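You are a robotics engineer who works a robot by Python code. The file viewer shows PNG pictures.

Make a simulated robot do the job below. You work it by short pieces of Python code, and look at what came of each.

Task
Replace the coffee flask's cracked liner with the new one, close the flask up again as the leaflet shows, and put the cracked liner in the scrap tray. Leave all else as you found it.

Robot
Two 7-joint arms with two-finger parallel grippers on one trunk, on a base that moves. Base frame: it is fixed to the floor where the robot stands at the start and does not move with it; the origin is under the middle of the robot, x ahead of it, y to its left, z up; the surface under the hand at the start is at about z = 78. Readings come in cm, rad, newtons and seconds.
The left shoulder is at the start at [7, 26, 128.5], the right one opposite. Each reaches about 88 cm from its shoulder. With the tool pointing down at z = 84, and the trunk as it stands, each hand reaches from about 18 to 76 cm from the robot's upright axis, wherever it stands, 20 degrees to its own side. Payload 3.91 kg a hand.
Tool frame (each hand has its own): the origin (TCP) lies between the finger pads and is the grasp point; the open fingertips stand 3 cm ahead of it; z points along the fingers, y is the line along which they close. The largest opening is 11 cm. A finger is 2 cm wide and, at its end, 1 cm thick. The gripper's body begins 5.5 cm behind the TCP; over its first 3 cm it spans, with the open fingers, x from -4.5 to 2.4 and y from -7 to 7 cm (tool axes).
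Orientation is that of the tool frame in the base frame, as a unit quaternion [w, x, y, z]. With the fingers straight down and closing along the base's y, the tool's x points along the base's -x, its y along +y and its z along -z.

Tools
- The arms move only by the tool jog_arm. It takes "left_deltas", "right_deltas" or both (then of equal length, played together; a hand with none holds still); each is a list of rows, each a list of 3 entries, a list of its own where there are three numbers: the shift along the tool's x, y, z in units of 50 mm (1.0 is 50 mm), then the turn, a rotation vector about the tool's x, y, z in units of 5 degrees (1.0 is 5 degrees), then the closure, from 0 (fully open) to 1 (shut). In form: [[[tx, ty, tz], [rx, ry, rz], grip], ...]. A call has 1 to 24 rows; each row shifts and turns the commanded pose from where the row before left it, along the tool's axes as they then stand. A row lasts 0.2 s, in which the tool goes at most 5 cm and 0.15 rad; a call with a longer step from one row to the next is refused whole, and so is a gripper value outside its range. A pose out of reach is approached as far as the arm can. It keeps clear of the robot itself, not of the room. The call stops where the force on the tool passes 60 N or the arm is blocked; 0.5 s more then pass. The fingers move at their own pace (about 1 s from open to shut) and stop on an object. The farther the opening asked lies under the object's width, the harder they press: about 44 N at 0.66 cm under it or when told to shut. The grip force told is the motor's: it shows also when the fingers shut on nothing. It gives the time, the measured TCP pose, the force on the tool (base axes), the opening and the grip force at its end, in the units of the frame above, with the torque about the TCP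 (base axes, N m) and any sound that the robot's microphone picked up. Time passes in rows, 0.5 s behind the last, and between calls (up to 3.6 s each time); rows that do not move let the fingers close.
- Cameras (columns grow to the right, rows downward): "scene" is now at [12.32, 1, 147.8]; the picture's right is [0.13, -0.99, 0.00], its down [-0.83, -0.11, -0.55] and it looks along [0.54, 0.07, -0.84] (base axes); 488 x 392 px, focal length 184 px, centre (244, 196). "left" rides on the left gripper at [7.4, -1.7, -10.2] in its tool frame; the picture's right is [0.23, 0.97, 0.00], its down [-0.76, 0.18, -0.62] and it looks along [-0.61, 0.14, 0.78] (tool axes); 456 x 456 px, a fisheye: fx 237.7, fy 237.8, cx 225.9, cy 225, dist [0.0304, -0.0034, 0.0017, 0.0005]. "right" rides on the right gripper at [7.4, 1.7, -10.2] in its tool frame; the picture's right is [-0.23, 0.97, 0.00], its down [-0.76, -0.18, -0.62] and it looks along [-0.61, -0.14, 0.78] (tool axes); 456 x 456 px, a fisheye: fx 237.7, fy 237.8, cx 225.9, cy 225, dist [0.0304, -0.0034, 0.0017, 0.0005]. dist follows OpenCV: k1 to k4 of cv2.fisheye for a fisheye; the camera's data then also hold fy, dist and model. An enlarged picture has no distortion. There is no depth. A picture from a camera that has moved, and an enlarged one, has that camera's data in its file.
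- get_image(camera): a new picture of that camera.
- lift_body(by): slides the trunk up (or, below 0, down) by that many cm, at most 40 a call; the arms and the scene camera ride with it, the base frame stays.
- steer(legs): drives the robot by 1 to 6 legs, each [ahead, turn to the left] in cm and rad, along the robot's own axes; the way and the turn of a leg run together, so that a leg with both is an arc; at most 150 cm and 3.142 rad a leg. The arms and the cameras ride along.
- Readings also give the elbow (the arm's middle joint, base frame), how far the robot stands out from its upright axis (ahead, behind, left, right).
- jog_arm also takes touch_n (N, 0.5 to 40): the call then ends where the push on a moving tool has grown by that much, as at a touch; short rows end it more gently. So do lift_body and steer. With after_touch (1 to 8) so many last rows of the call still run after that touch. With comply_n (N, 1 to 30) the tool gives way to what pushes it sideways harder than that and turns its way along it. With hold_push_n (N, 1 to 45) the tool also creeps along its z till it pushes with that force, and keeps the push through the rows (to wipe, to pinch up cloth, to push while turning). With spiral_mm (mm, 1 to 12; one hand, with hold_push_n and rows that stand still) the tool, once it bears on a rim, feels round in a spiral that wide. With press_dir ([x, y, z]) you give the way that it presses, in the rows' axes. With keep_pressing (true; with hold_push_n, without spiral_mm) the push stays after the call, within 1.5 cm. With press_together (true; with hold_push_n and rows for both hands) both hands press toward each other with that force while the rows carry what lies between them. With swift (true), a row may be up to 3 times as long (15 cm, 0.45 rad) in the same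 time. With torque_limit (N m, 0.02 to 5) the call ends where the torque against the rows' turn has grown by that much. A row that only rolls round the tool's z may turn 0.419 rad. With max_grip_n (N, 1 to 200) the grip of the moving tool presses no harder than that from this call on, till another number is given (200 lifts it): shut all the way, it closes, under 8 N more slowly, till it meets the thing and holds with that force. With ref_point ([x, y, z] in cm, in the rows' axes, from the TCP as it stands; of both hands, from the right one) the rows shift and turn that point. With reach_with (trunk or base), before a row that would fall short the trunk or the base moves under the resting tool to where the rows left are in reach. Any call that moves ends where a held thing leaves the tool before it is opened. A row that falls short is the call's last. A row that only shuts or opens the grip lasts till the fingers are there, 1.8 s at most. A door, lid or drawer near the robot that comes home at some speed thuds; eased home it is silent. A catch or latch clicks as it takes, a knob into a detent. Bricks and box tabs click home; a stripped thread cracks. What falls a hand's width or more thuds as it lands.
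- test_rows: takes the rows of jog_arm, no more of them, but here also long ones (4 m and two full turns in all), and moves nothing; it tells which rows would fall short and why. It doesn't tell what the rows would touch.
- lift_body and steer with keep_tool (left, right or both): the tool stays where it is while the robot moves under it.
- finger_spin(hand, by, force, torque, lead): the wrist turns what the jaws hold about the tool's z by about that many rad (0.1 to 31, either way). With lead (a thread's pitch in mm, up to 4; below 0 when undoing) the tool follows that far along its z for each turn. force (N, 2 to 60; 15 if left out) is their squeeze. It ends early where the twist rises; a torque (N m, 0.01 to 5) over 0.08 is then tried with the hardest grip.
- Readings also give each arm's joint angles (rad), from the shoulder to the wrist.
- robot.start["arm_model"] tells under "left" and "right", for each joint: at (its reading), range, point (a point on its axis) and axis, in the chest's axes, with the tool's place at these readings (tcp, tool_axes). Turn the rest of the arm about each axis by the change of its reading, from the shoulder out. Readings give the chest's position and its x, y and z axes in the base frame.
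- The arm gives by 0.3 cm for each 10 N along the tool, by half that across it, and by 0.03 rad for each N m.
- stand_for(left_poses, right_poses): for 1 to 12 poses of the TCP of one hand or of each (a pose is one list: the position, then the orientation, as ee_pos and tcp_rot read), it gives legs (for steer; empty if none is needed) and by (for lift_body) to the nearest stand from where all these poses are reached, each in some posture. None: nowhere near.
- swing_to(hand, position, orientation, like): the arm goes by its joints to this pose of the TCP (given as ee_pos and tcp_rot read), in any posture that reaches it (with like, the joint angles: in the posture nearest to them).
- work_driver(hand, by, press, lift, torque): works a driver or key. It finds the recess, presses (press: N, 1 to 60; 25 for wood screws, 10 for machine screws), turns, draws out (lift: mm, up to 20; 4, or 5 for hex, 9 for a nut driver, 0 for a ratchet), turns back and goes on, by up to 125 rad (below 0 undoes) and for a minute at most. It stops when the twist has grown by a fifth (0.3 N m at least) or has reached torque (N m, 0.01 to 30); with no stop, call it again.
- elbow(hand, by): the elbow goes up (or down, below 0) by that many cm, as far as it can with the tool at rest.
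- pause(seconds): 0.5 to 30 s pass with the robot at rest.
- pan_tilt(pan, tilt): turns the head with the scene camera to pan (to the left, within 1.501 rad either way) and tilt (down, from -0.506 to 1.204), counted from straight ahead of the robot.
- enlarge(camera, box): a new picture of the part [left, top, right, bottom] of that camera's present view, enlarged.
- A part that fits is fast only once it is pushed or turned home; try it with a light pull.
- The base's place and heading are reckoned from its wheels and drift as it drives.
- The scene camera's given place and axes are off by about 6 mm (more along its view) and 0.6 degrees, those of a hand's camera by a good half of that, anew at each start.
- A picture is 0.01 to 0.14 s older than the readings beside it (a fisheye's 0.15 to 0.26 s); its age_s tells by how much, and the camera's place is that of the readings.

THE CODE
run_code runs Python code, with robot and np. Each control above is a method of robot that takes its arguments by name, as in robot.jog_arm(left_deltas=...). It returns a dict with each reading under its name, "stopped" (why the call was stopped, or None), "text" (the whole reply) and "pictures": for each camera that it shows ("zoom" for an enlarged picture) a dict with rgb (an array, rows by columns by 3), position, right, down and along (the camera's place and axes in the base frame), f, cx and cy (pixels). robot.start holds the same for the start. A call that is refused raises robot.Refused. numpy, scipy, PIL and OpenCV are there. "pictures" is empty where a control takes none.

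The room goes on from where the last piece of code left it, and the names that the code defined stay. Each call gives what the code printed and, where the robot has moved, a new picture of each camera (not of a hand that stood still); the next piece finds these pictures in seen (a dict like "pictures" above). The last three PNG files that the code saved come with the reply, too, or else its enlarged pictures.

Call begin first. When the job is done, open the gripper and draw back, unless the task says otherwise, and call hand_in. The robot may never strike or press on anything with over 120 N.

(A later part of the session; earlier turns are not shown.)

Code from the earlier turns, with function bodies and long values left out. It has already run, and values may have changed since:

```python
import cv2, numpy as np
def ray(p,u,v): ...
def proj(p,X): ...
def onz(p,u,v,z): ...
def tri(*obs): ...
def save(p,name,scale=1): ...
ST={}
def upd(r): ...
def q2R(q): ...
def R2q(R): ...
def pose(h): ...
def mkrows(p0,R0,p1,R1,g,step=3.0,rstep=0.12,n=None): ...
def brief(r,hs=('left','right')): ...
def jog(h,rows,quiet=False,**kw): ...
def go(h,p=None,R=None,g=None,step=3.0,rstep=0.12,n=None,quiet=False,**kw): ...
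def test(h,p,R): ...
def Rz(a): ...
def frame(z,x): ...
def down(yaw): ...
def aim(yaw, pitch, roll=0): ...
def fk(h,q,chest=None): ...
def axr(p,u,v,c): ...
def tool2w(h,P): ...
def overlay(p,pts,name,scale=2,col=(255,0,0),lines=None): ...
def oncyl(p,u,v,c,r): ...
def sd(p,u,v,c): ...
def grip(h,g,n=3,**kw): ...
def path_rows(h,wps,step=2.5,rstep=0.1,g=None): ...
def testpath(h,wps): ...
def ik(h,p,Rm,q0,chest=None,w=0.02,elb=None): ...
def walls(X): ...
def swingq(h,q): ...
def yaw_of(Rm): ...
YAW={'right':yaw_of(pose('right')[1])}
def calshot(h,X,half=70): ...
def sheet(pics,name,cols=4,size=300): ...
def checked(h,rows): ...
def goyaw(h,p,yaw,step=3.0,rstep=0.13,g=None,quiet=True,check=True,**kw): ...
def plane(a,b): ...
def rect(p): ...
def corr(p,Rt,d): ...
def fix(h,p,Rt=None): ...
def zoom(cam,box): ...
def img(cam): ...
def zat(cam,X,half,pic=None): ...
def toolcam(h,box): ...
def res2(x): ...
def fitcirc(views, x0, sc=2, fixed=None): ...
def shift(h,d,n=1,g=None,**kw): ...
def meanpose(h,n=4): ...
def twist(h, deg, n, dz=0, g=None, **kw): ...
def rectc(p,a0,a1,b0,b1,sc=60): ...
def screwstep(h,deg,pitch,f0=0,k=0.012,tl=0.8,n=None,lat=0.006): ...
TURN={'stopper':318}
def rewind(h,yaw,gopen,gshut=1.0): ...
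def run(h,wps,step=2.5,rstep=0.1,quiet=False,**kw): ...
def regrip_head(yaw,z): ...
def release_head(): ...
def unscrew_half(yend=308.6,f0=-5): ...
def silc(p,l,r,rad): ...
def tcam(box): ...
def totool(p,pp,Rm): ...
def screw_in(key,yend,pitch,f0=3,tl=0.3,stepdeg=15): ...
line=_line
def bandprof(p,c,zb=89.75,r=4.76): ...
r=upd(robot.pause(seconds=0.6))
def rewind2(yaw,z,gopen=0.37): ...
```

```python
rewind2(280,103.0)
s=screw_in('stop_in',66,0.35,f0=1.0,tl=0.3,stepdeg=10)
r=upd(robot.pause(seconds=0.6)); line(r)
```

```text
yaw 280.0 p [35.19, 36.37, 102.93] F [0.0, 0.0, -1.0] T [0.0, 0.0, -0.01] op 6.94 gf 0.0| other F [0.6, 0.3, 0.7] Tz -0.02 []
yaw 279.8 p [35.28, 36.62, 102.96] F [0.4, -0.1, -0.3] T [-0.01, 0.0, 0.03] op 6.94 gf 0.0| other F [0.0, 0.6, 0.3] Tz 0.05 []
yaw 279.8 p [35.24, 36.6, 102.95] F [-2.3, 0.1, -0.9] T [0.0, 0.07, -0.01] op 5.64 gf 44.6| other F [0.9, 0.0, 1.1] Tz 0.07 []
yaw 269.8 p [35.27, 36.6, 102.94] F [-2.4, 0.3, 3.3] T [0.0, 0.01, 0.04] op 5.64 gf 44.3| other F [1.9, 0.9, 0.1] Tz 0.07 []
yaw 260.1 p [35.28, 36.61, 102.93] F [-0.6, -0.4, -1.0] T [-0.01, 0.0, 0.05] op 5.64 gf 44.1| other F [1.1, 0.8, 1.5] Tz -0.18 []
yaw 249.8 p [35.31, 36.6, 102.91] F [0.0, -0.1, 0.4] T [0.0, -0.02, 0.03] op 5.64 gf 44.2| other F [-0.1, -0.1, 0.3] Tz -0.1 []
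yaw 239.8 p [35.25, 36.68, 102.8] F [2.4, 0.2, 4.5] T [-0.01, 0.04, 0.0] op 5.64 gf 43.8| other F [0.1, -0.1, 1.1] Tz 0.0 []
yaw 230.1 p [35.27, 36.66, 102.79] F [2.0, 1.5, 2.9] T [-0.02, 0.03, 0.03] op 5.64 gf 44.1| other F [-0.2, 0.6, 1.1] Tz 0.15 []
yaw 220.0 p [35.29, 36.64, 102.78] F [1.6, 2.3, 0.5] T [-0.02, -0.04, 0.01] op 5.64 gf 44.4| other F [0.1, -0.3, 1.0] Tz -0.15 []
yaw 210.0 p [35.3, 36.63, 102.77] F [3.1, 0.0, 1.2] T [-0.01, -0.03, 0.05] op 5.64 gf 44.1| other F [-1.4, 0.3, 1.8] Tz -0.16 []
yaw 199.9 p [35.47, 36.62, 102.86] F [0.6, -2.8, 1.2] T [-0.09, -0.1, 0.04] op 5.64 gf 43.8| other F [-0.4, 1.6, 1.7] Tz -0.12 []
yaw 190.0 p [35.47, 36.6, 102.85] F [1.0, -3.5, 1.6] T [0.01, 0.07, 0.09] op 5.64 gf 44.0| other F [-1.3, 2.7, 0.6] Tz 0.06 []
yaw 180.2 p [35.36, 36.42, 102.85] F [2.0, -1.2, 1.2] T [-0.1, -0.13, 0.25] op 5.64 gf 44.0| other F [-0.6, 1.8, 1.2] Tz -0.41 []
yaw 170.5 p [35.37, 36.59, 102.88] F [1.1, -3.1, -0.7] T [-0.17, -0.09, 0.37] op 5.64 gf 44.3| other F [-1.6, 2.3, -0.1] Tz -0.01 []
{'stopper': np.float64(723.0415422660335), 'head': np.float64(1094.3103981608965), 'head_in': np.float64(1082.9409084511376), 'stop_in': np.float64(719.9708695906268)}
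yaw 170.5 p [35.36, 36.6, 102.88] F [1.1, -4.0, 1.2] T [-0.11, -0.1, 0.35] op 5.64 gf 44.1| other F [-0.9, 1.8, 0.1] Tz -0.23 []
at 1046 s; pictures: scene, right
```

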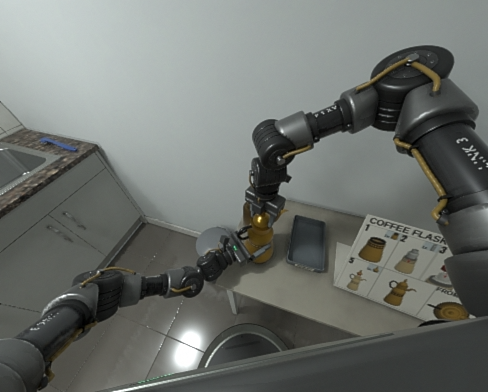

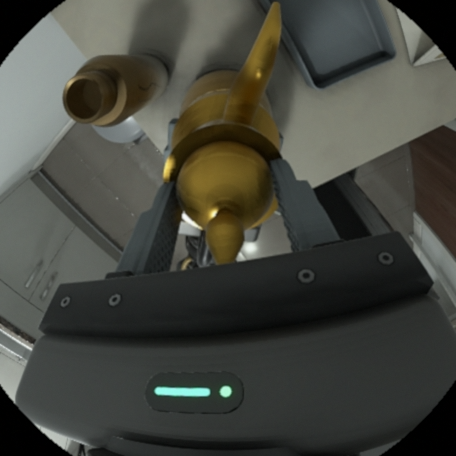

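```python
for i in range(3):
    r=screwstep('right',-3,0.35,f0=0,tl=0.3)
    r=upd(robot.pause(seconds=0.6)); line(r)
    if r['right_torque'][2]>0.46: break
save(zat('scene',[35.3,36.5,101],30),'z.png',2)
```

```text
yaw 167.7 p [35.36, 36.61, 102.88] F [2.5, -2.3, 0.4] T [-0.02, 0.02, 0.34] op 5.64 gf 43.9| other F [-0.3, 2.3, 0.6] Tz -0.34 []
yaw 164.6 p [35.35, 36.6, 102.87] F [1.8, -2.9, 0.9] T [-0.01, -0.04, 0.38] op 5.64 gf 43.5| other F [-1.0, 2.5, 1.3] Tz -0.39 []
STOPPED: stopped in row 2 (right hand): the torque grew by the amount asked; the commanded pose is now the measured one
right p [35.38, 36.58, 102.87] q [0.0, 0.99, -0.14, 0.001] F [0.1, -1.3, 0.2] T [-0.04, -0.03, -0.15] open 5.62 gf 42.8 elb [45.1, 17.32, 139.36] j [1.81, 0.246, -2.026, 1.918, -1.126, 0.089, 0.974]
  > right joints allow a turn about the tool's z of: [2.094, -4.014]
  > stopped in row 2 (right hand): the torque grew by the amount asked; the commanded pose is now the measured one
yaw 163.9 p [35.38, 36.58, 102.87] F [1.2, -0.7, 0.7] T [-0.02, -0.05, -0.17] op 5.62 gf 43.0| other F [-0.6, -1.2, -0.1] Tz 0.21 []
at 1050 s; pictures: scene, right, z.png
```

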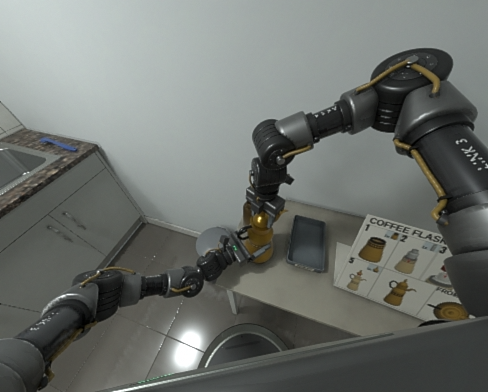

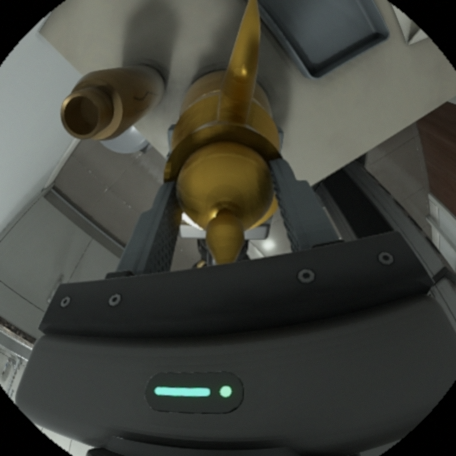

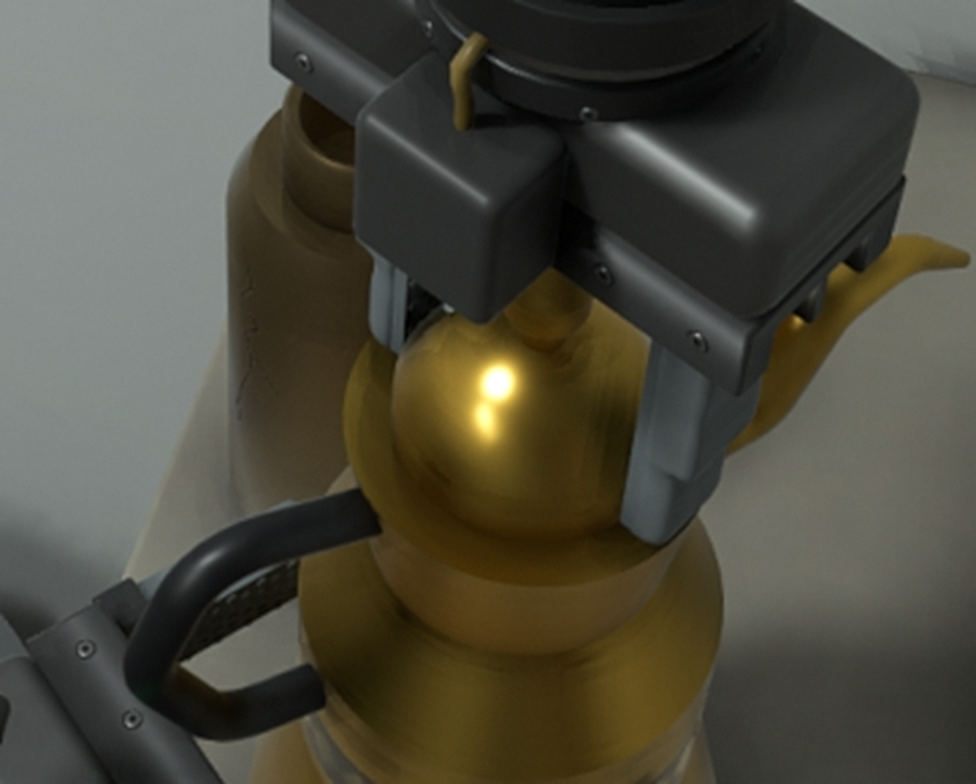

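```python
r=twist('right',-0.8,1); r=upd(robot.pause(seconds=0.6)); line(r)
r=shift('right',[0,0,0.2],2,quiet=True); r=upd(robot.pause(seconds=0.6)); line(r)
r=shift('right',[0,0,-0.2],2,quiet=True); line(r)
r=grip('right',0.1,4,quiet=True); line(r)
r=shift('right',[0,0,8],4,quiet=True); line(r)
save(zat('scene',[35.3,36.5,97],40),'z.png',2)
save(img('left'),'l.png',2)
```

```text
yaw 163.6 p [35.35, 36.59, 102.87] F [-0.2, -3.0, 0.2] T [-0.02, -0.02, 0.06] op 5.62 gf 43.0| other F [0.0, 1.7, 0.2] Tz -0.03 []
yaw 163.6 p [35.35, 36.64, 102.89] F [0.1, -2.8, 0.4] T [-0.09, -0.02, 0.05] op 5.62 gf 43.4| other F [-1.6, 0.2, 1.7] Tz 0.0 []
yaw 163.6 p [35.36, 36.6, 102.88] F [0.7, -1.5, -0.7] T [-0.03, 0.01, 0.06] op 5.62 gf 42.7| other F [-0.5, 1.1, 1.1] Tz -0.03 []
yaw 163.6 p [35.37, 36.62, 102.86] F [0.1, -0.5, -0.9] T [0.02, 0.02, 0.0] op 9.89 gf 0.0| other F [-0.2, -0.7, 0.5] Tz -0.04 []
yaw 163.6 p [35.25, 36.7, 111.02] F [-1.3, 0.0, -0.1] T [0.03, -0.01, -0.01] op 9.89 gf 0.0| other F [0.8, -0.3, -0.5] Tz -0.07 []
at 1056 s; pictures: scene, right, z.png, l.png
```

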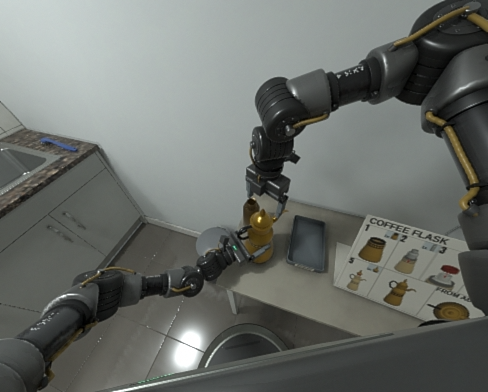

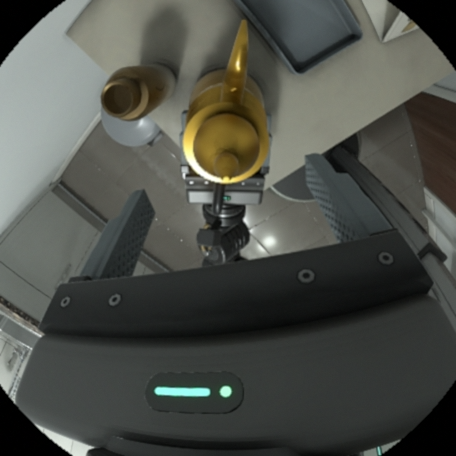

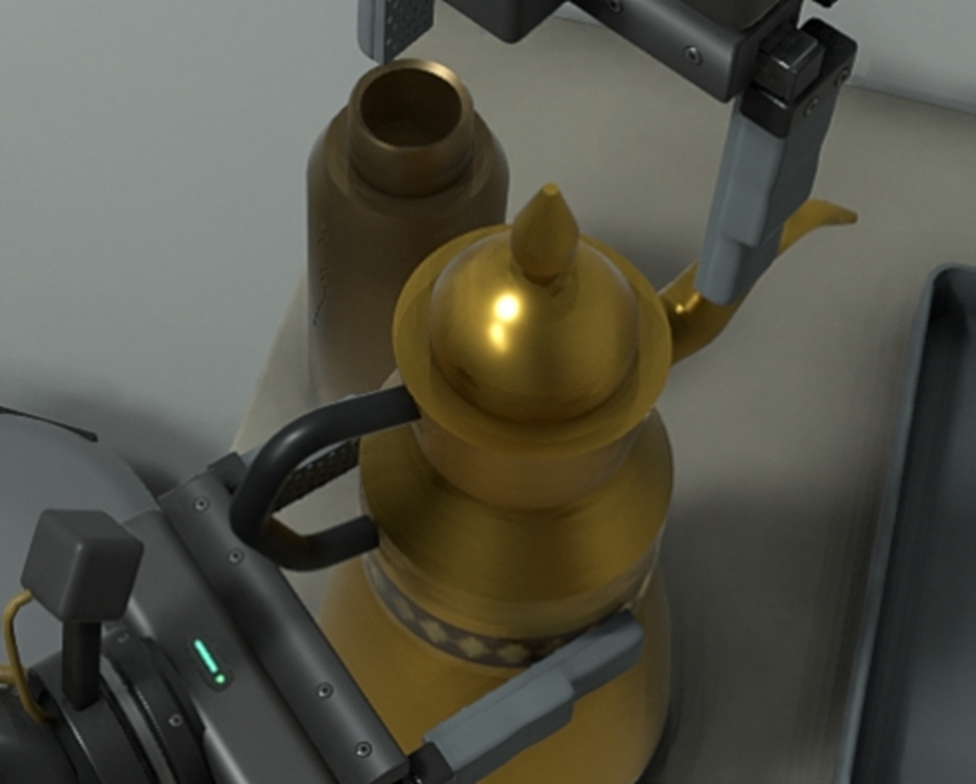

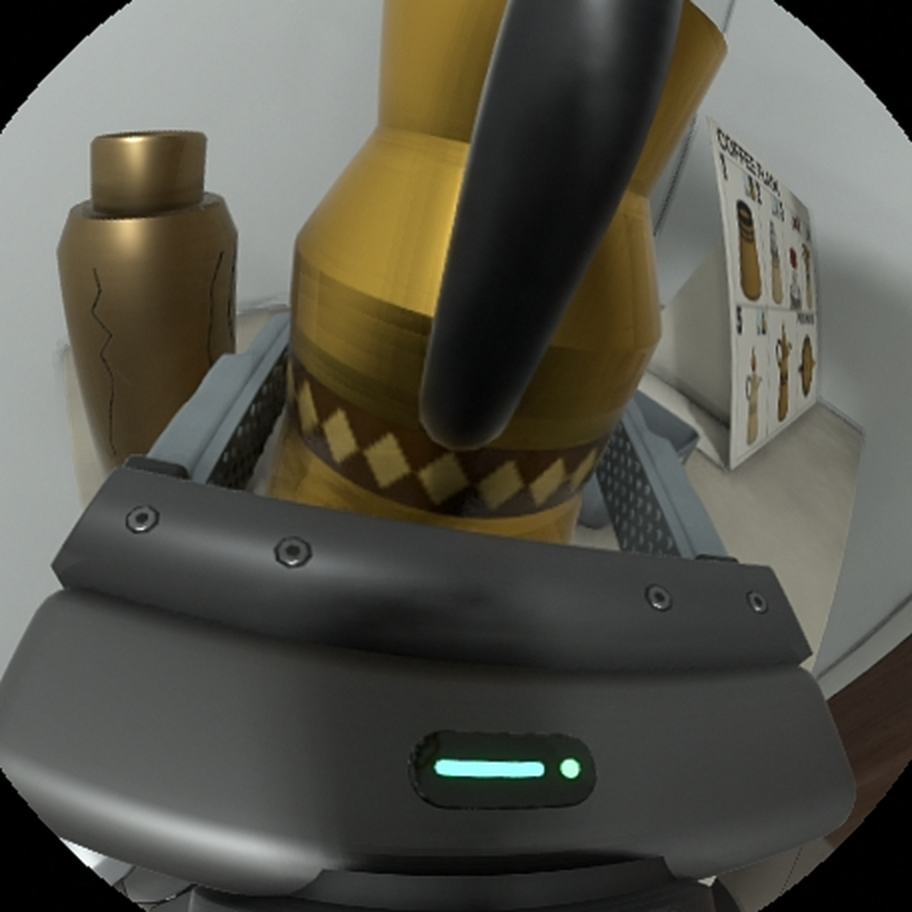

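```python
r=goyaw('right',[35.25,36.55,111],142,step=1.5); line(r)
V2=zat('right',[37,35,99.66],90); save(V2,'v2.png',2)
S2=zat('scene',[35.3,36.5,97],40); save(S2,'z.png',2)
```

```text
yaw 141.6 p [35.32, 36.44, 110.83] F [0.2, -0.1, -0.4] T [-0.02, -0.02, -0.02] op 9.89 gf 0.0| other F [1.3, 0.4, -0.2] Tz -0.06 []
at 1057 s; pictures: scene, right, v2.png, z.png
```

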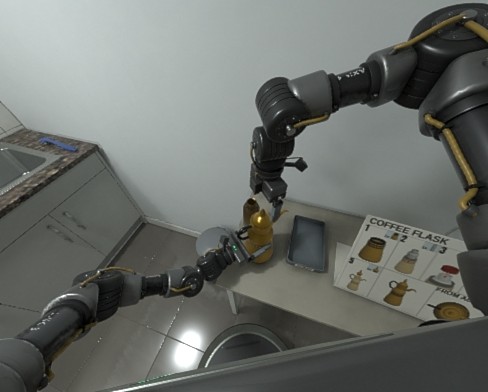

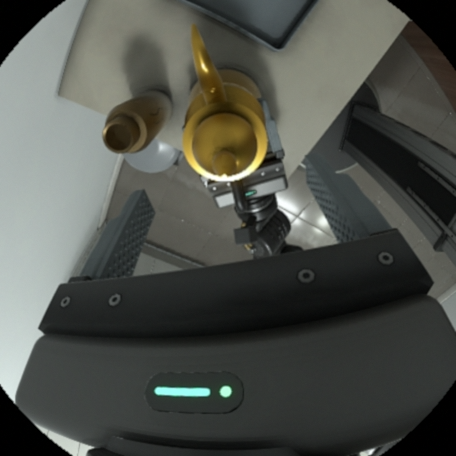

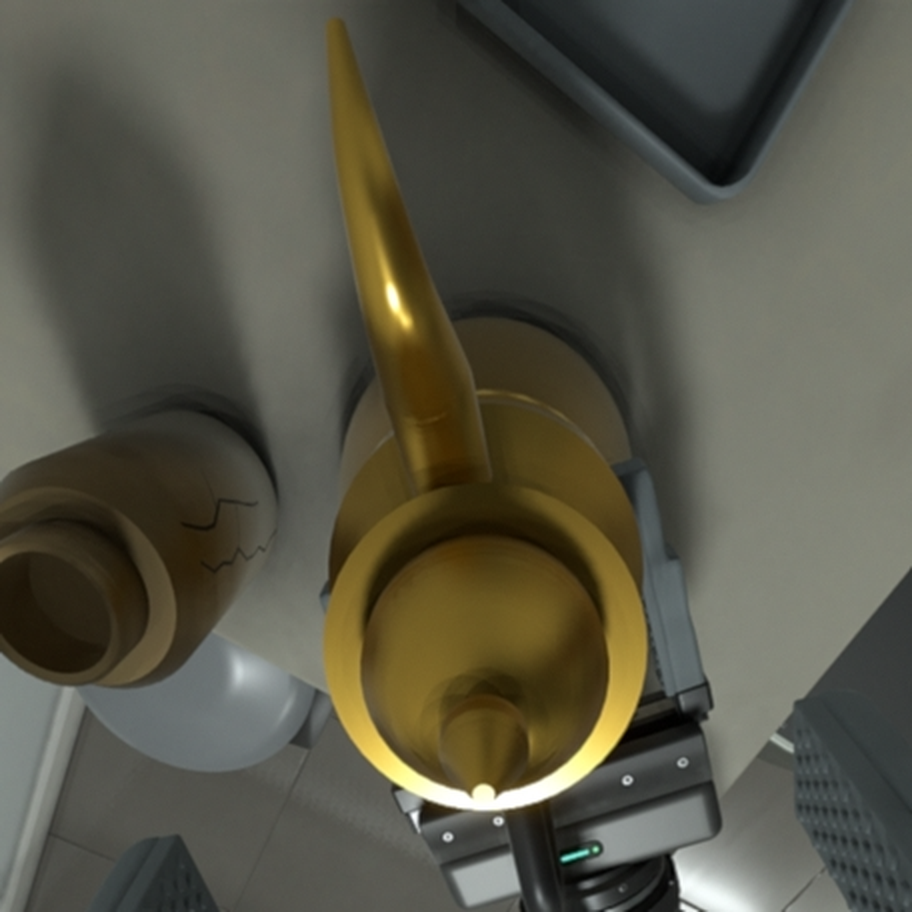

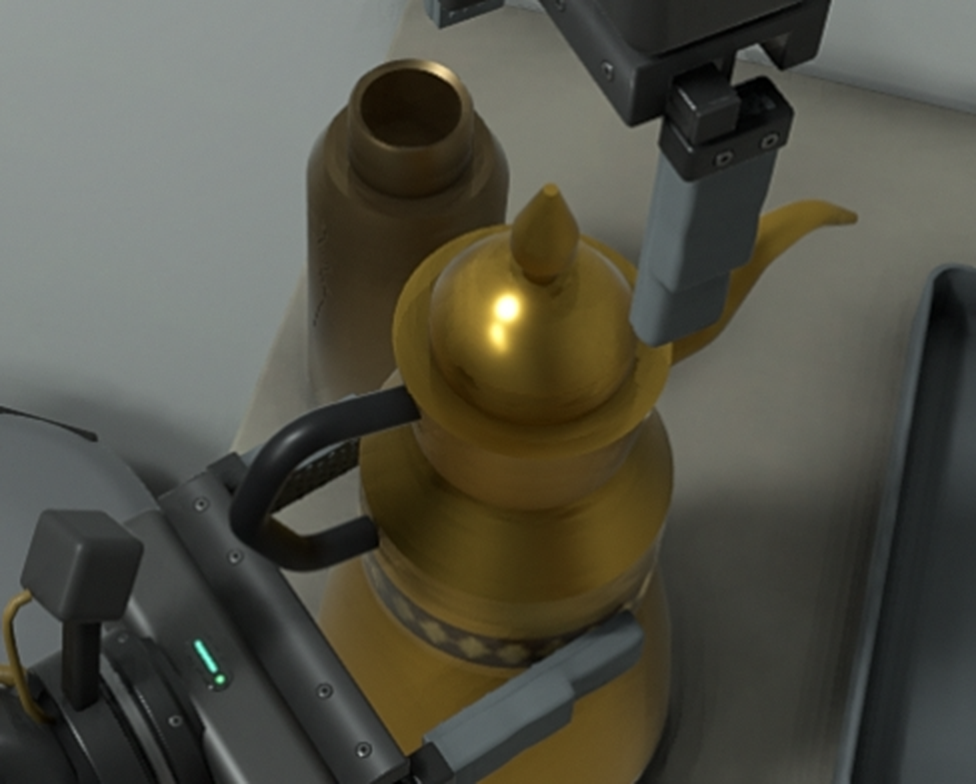

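```python
pts=[(324,650),(340,575),(400,505),(490,483),(570,507),(628,575),(647,660),(625,735),(570,787),(484,808),(400,787),(345,730)]
x,res=fitcirc([(V2,pts)],[35.3,36.5,99.66,3.9],fixed={2:99.66}); print(x,res)
tip=tri((V2,336/2,19/2),(S2,857/2,218/2)); print('spout',tip)
fin=tri((V2,484/2,794/2),(S2,550/2,187/2)); print('finial',fin)
d=tip[0][:2]-x[:2]; print(np.degrees(np.arctan2(d[1],d[0])),np.linalg.norm(d))
for z in (98,99,100,101):
    q=onz(V2,336/2,19/2,z); d=q[:2]-x[:2]; print(z,q,np.degrees(np.arctan2(d[1],d[0])),np.linalg.norm(d))
q=np.array(ST['right_joints'] if 'right_joints' in ST else ST[[k for k in ST if k.startswith('right') and 'joint' in k][0]])
print([k for k in ST])
for p,yw in [([35.3,36.5,107],150),([45,28,107],140),([55,18,107],120),([60,10,107],105),([62.7,-1.5,104],97),([62.7,-1.5,101.7],97)]:
    q,e=ik('right',np.array(p,float),down(yw),q); a,b,pts_,_=fk('right',q)
    print(p,yw,round(e,2),np.round(q,2),'elb',np.round(pts_[3],1),'wr',np.round(pts_[5],1),np.round(walls(pts_),1))
```

```text
[35.183 36.549 99.66   3.902] [-0.02 -0.01  0.04  0.    0.   -0.06 -0.    0.06  0.01 -0.07  0.03  0.02]
spout (array([43.782, 29.28 , 99.907]), [0.45, 0.45])
finial (array([ 35.45 ,  35.856, 107.34 ]), [0.29, 0.29])
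-40.20809465904342 11.259356769756028
98 [44.06  29.619 98.   ] -37.97533030371168 11.262096302070264
99 [43.861 29.673 99.   ] -38.38894307049732 11.072240763623629
100 [ 43.662  29.727 100.   ] -38.81696450182353 10.882982342220558
101 [ 43.463  29.781 101.   ] -39.26011048973805 10.694352739526204
['stopped', 'time_s', 'left_ee_pos', 'left_tcp_rot', 'left_contact_force', 'left_mean force', 'left_torque', 'left_opening', 'left_grasp_force', 'left_joint angles', 'left_elbow', 'right_ee_pos', 'right_tcp_rot', 'right_contact_force', 'right_mean force', 'right_torque', 'right_opening', 'right_grasp_force', 'right_joint angles', 'right_elbow', 'trunk travel left (down, up)', 'robot x, y, heading', 'stands out', 'chest position', 'chest axes', 'head pan, tilt', 'left hand out of reach, approached as far as the arm can', "left joints allow a turn about the tool's z of", "right joints allow a turn about the tool's z of", 'right hand out of reach, approached as far as the arm can', 'stopped in row 10 (left hand)', 'stopped in row 5 (right hand)', 'stopped in row 12 (right hand)', 'stopped in row 11 (right hand)', 'stopped in row 7 (right hand)', 'stopped in row 10 (right hand)', 'stopped in row 9 (right hand)', 'stopped in row 20 (right hand)', 'stopped in row 6 (right hand)', 'stopped in row 16 (right hand)', 'stopped in row 18 (right hand)', 'stopped in row 2 (right hand)']
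[35.3, 36.5, 107] 150 0.0 [ 1.87  0.26 -1.96  1.95 -1.18  0.16  1.23] elb [ 44.9  16.5 141.8] wr [ 35.3  36.5 126. ] [24.7 46.6]
[45, 28, 107] 140 0.0 [ 1.9   0.55 -2.05  1.93 -1.2   0.16  1.09] elb [ 48.    5.9 141.5] wr [ 45.  28. 126.] [23.1 45.6]
[55, 18, 107] 120 0.0 [ 1.94  0.8  -2.14  1.76 -1.24  0.2   1.01] elb [ 48.3  -3.7 140.5] wr [ 55.  18. 126.] [14.6 36.7]
[60, 10, 107] 105 0.0 [ 1.97  0.95 -2.19  1.62 -1.27  0.21  0.99] elb [ 47.3  -9.2 139.5] wr [ 60.  10. 126.] [10.7 31.4]
[62.7, -1.5, 104] 97 0.0 [ 1.98  1.15 -2.27  1.5  -1.26  0.19  0.82] elb [ 45. -16. 137.] wr [ 62.7  -1.5 123. ] [ 9.6 25. ]
[62.7, -1.5, 101.7] 97 0.0 [ 1.92  1.14 -2.27  1.49 -1.2   0.17  0.83] elb [ 45.3 -15.7 136.1] wr [ 62.7  -1.5 120.7] [ 9.6 25.2]
at 1057 s; pictures: none, as the robot has not moved
```

```python
AX=np.array([35.22,36.55])
r=goyaw('right',[*AX,104.5],141,step=1.5,touch_n=5); line(r)
r=goyaw('right',[*AX,101.75],141,step=0.6,touch_n=4); line(r)
Zt=tcam([130,90,320,280]); save(Zt,'zt.png',2)
t=np.linspace(0,2*np.pi,200); P=np.c_[3.9*np.cos(t),3.9*np.sin(t),np.full(200,pose('right')[0][2]-99.66)]
uv=2*proj(Zt,P); print(uv[:,0].min(),uv[:,0].max(),uv[:,1].min())
save(zat('scene',[35.3,36.5,101],30),'z.png',2)
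```

```text
yaw 141.4 p [35.22, 36.56, 104.52] F [-0.1, 0.0, 0.7] T [0.01, 0.02, 0.01] op 9.89 gf 0.1| other F [1.5, 1.1, 1.6] Tz -0.28 []
yaw 140.8 p [35.26, 36.59, 101.74] F [-0.5, -0.5, 0.3] T [-0.02, 0.02, -0.01] op 9.89 gf 0.1| other F [1.0, 0.2, 0.2] Tz -0.02 []
173.5176438812706 737.6711258684186 234.6416995435299
at 1061 s; pictures: scene, right, zt.png, z.png
```

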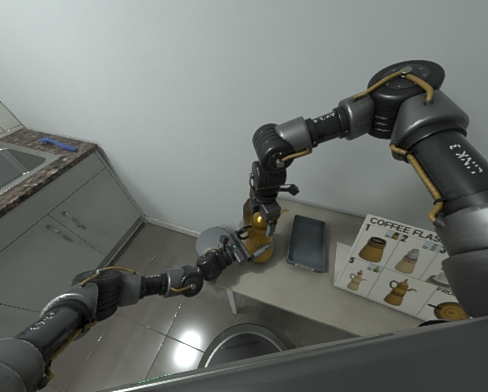

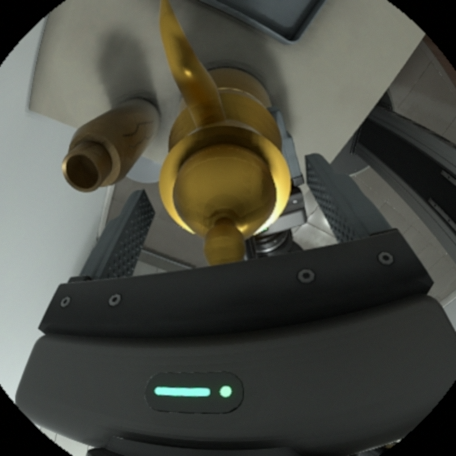

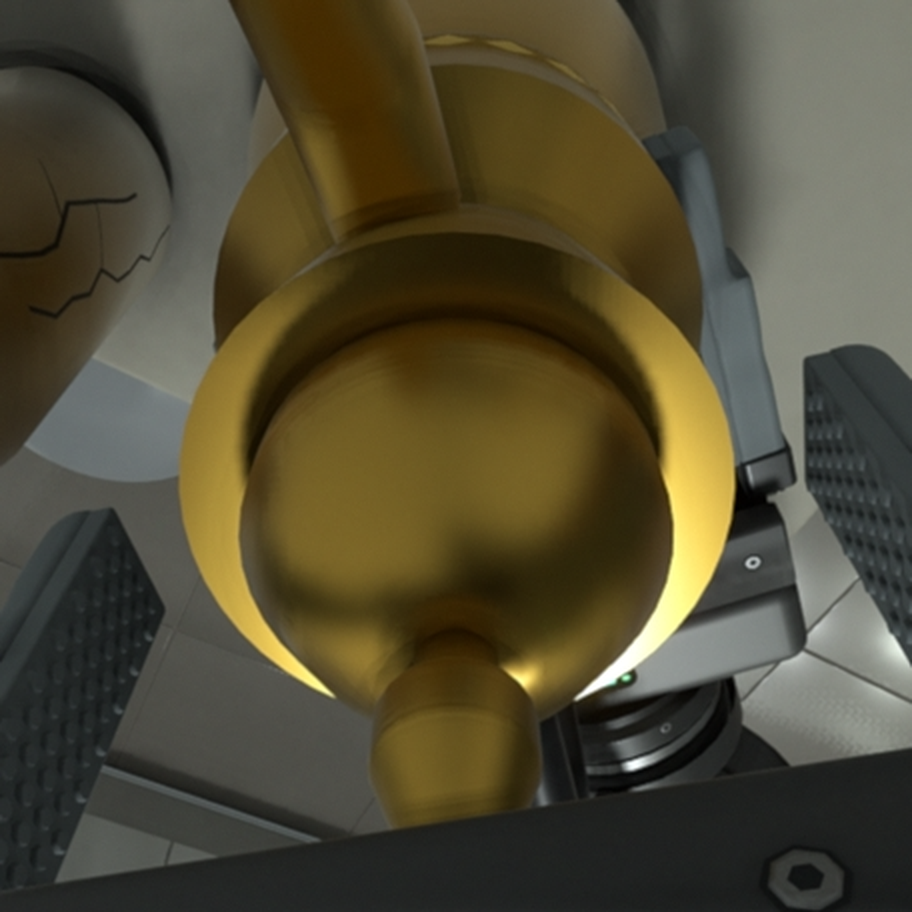

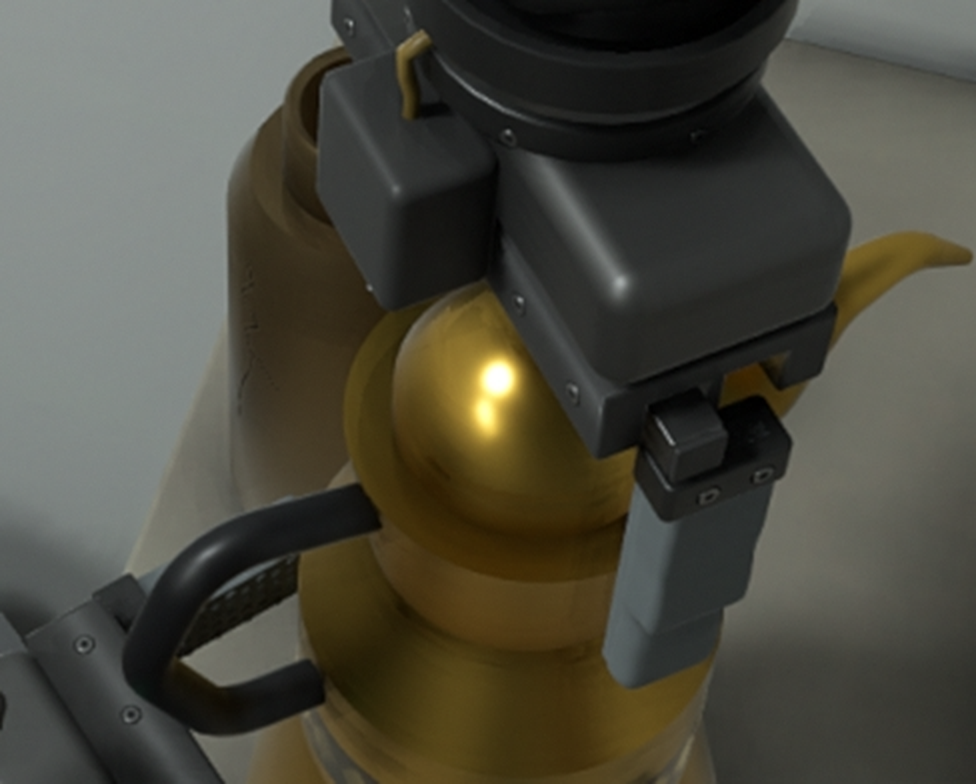

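```python
r=grip('right',1.0,5,max_grip_n=200,quiet=True); line(r)
r=grip('left',0.0,5,quiet=True); brief(r,('left','right'))
pl,Rl=pose('left')
testpath('left',[(pl-14*Rl[:,2],Rl)])
r=run('left',[(pl-14*Rl[:,2],Rl)],step=1.2,touch_n=6)
line(r)
save(img('scene'),'s.png',2)
```

```text
yaw 140.8 p [35.15, 36.59, 101.78] F [-2.3, 1.6, -0.8] T [0.04, -0.01, -0.02] op 7.7 gf 44.0| other F [0.9, 0.7, 0.7] Tz 0.07 []
left p [33.58, 37.43, 89.14] q [0.19, 0.676, -0.186, 0.688] F [-0.3, 0.6, 0.6] T [0.01, 0.0, 0.04] open 11.0 gf 0.0 elb [-4.06, 63.18, 102.59] j [0.698, 0.279, -1.808, 1.396, 0.567, 0.168, -2.306]
right p [35.15, 36.58, 101.78] q [-0.002, 0.942, -0.335, -0.004] F [-1.5, 2.2, 0.7] T [0.04, 0.04, 0.01] open 7.7 gf 43.4 elb [45.47, 17.15, 137.68] j [1.766, 0.26, -1.997, 1.913, -1.147, 0.056, 1.361]
  > left joints allow a turn about the tool's z of: [1.047, -6.283]
3 every row is in reach
left p [21.51, 44.75, 89.02] q [0.19, 0.676, -0.187, 0.687] F [0.2, 0.5, 0.6] T [0.0, -0.02, 0.01] open 11.0 gf 0.0 elb [-14.81, 70.16, 104.8] j [0.644, 0.604, -1.864, 1.665, 0.632, 0.265, -2.396]
  > left joints allow a turn about the tool's z of: [0.698, -5.934]
yaw 140.8 p [35.14, 36.6, 101.77] F [-0.3, -0.2, 0.3] T [0.0, 0.0, -0.01] op 7.7 gf 43.7| other F [0.2, 0.5, 0.6] Tz 0.01 []
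at 1071 s; pictures: scene, right, left, s.png
```

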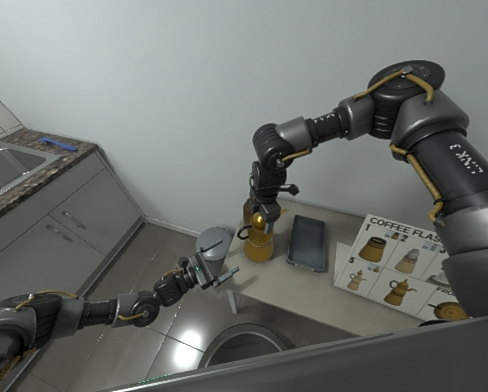

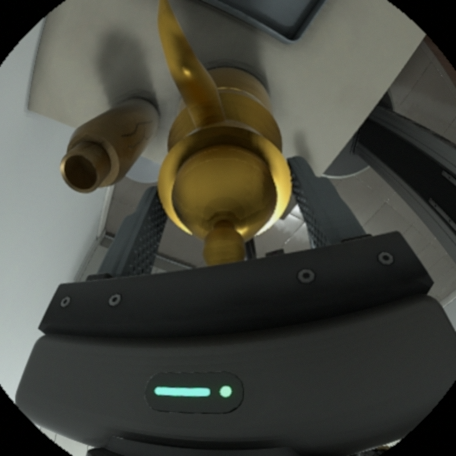

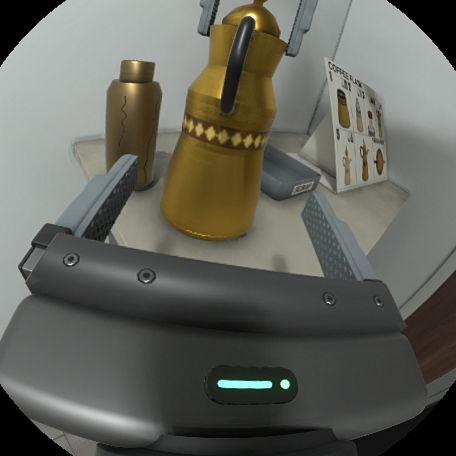

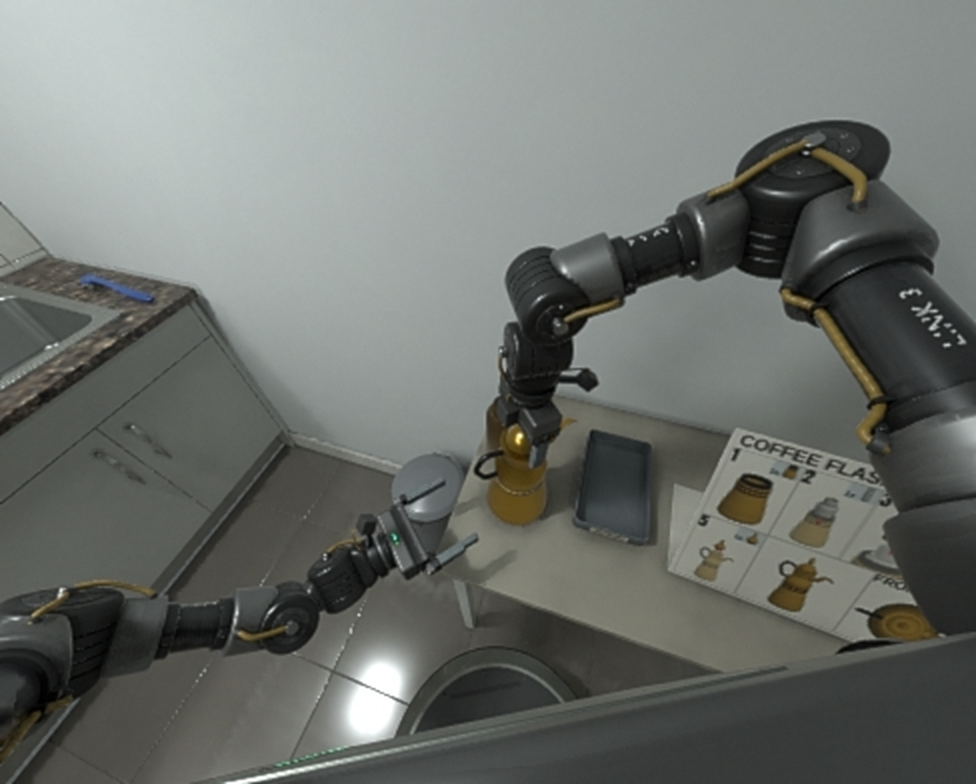

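```python
save(zoom('left',[155,0,315,160]),'l.png',2)
r=shift('right',[0,0,1.3],4,quiet=True); line(r)
r=upd(robot.pause(seconds=1.5)); line(r)
save(zoom('left',[100,0,350,250]),'l2.png',2)
Zt=tcam([130,90,320,280]); save(Zt,'zt.png',2)
```

```text
yaw 140.8 p [35.38, 36.55, 103.07] F [-1.6, 0.2, -10.0] T [0.01, -0.04, 0.03] op 7.7 gf 44.2| other F [-0.2, 0.8, -0.3] Tz 0.01 []
yaw 140.8 p [35.36, 36.54, 103.04] F [0.5, -0.2, -9.0] T [0.0, 0.01, 0.0] op 7.7 gf 43.9| other F [0.2, -0.3, 0.1] Tz -0.01 []
at 1073 s; pictures: scene, right, left, l.png, l2.png, zt.png
```

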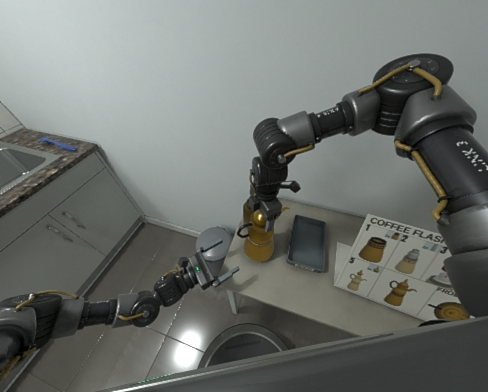

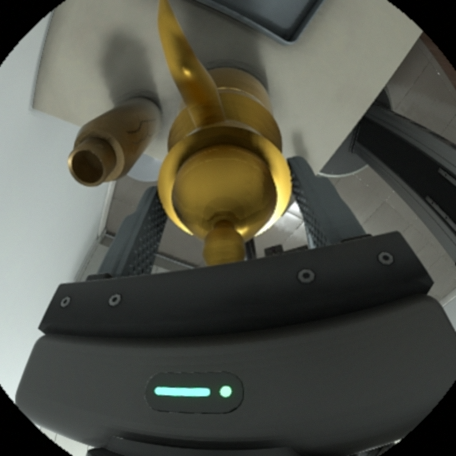

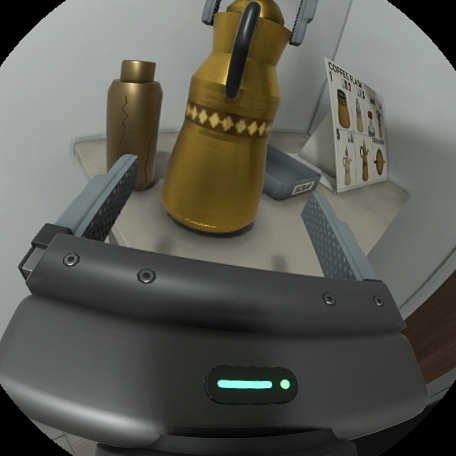

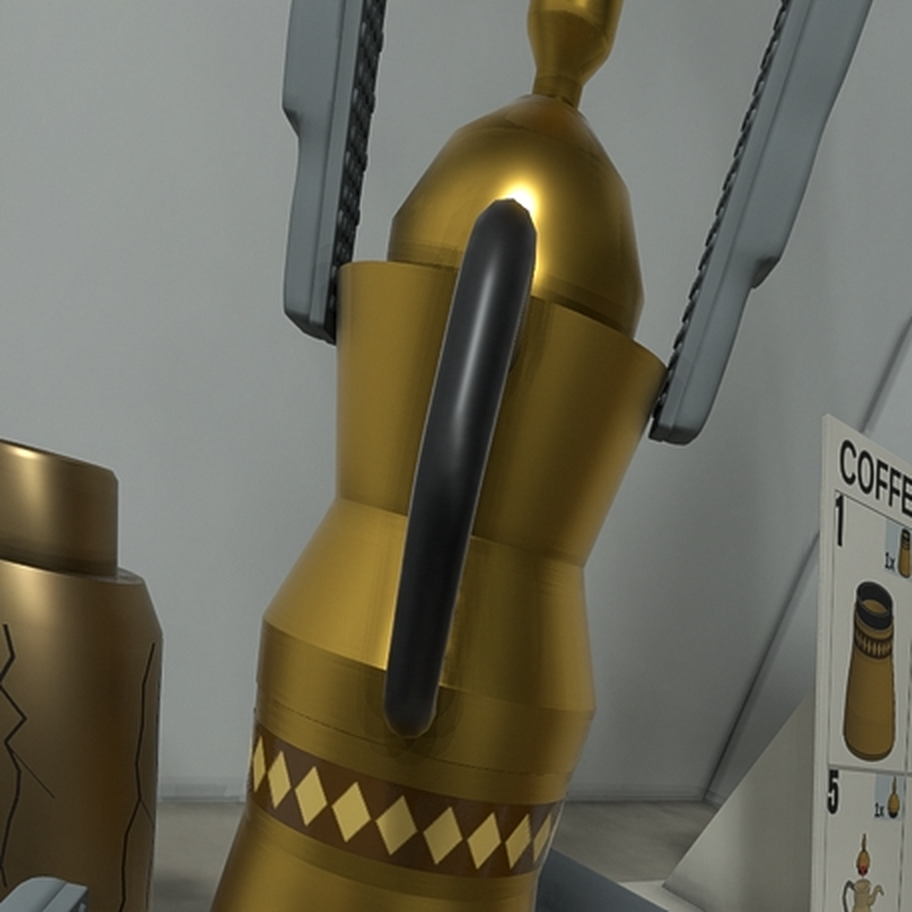

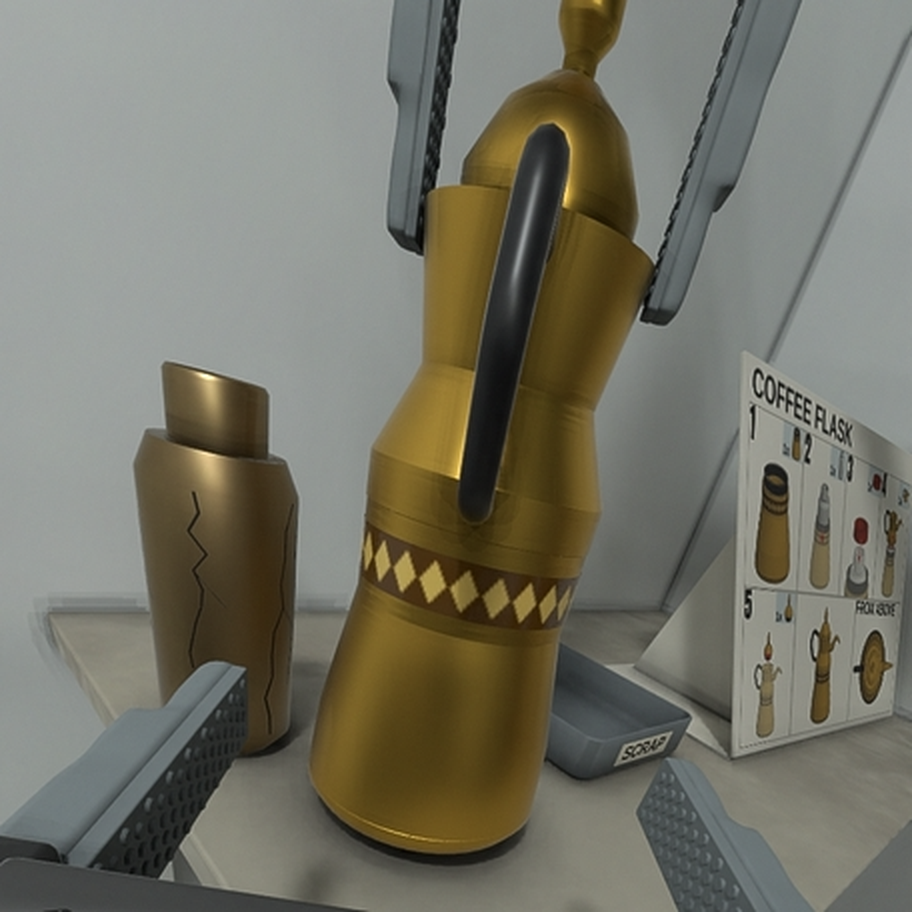

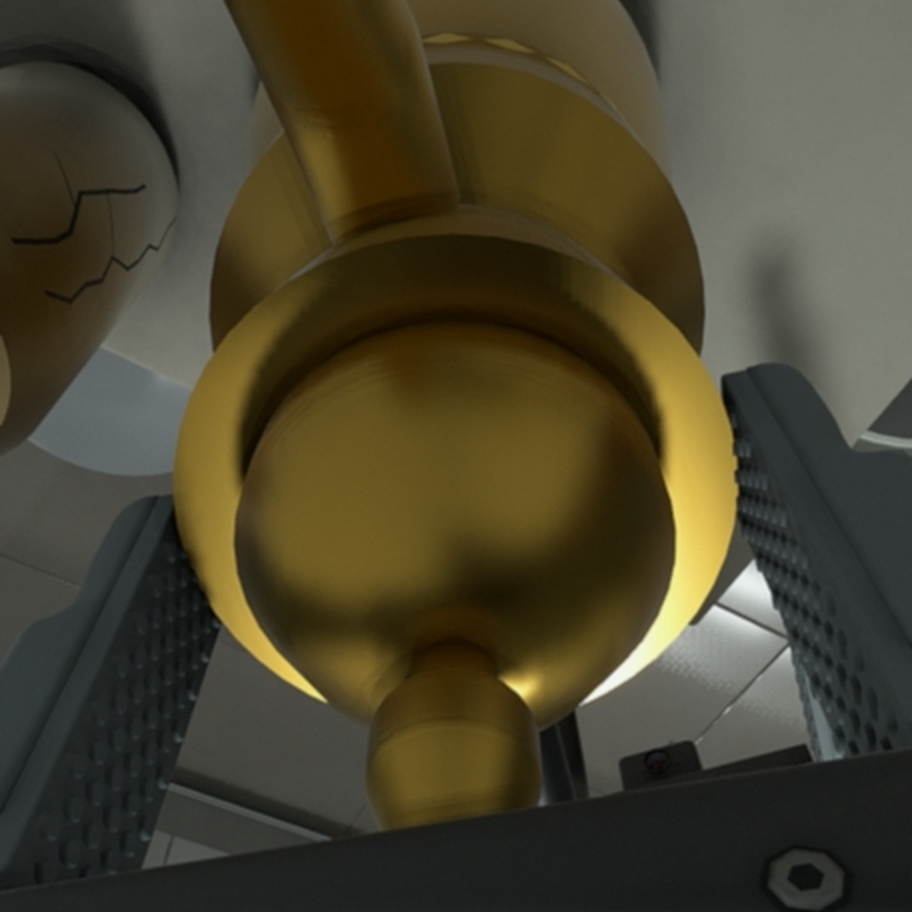

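```python
p=img('scene')
print('leaflet rear corner',onz(p,672/2,485/2,78),'front corner',onz(p,668/2,571/2,78))
r=run('right',[([35.3,36.4,107.3],down(141))],step=0.8,quiet=True); line(r)
r=run('right',[([38,31,107.3],down(138)),([44,24,107.3],down(128)),([55,18.5,107.3],down(108))],step=1.1,rstep=0.04,quiet=True); line(r)
r=upd(robot.pause(seconds=1.0)); line(r)
save(img('right'),'r.png',2); save(img('scene'),'s.png',2); save(zoom('left',[150,0,400,250]),'l2.png',2)
```

```text
leaflet rear corner [54.281  6.552 78.   ] front corner [35.65   4.351 78.   ]
yaw 141.4 p [35.24, 36.33, 107.37] F [0.3, 0.3, -10.2] T [0.09, -0.03, -0.03] op 7.7 gf 44.3| other F [-0.5, 0.3, -0.8] Tz -0.03 []
yaw 108.0 p [54.79, 18.63, 107.11] F [-1.1, -0.1, -9.4] T [-0.01, 0.0, 0.0] op 7.7 gf 43.9| other F [0.1, 0.9, 0.2] Tz 0.01 []
yaw 108.0 p [54.81, 18.58, 107.16] F [-0.3, 0.7, -10.1] T [-0.02, 0.0, 0.0] op 7.7 gf 43.9| other F [0.1, -0.1, 0.1] Tz 0.0 []
at 1083 s; pictures: scene, right, r.png, s.png, l2.png
```

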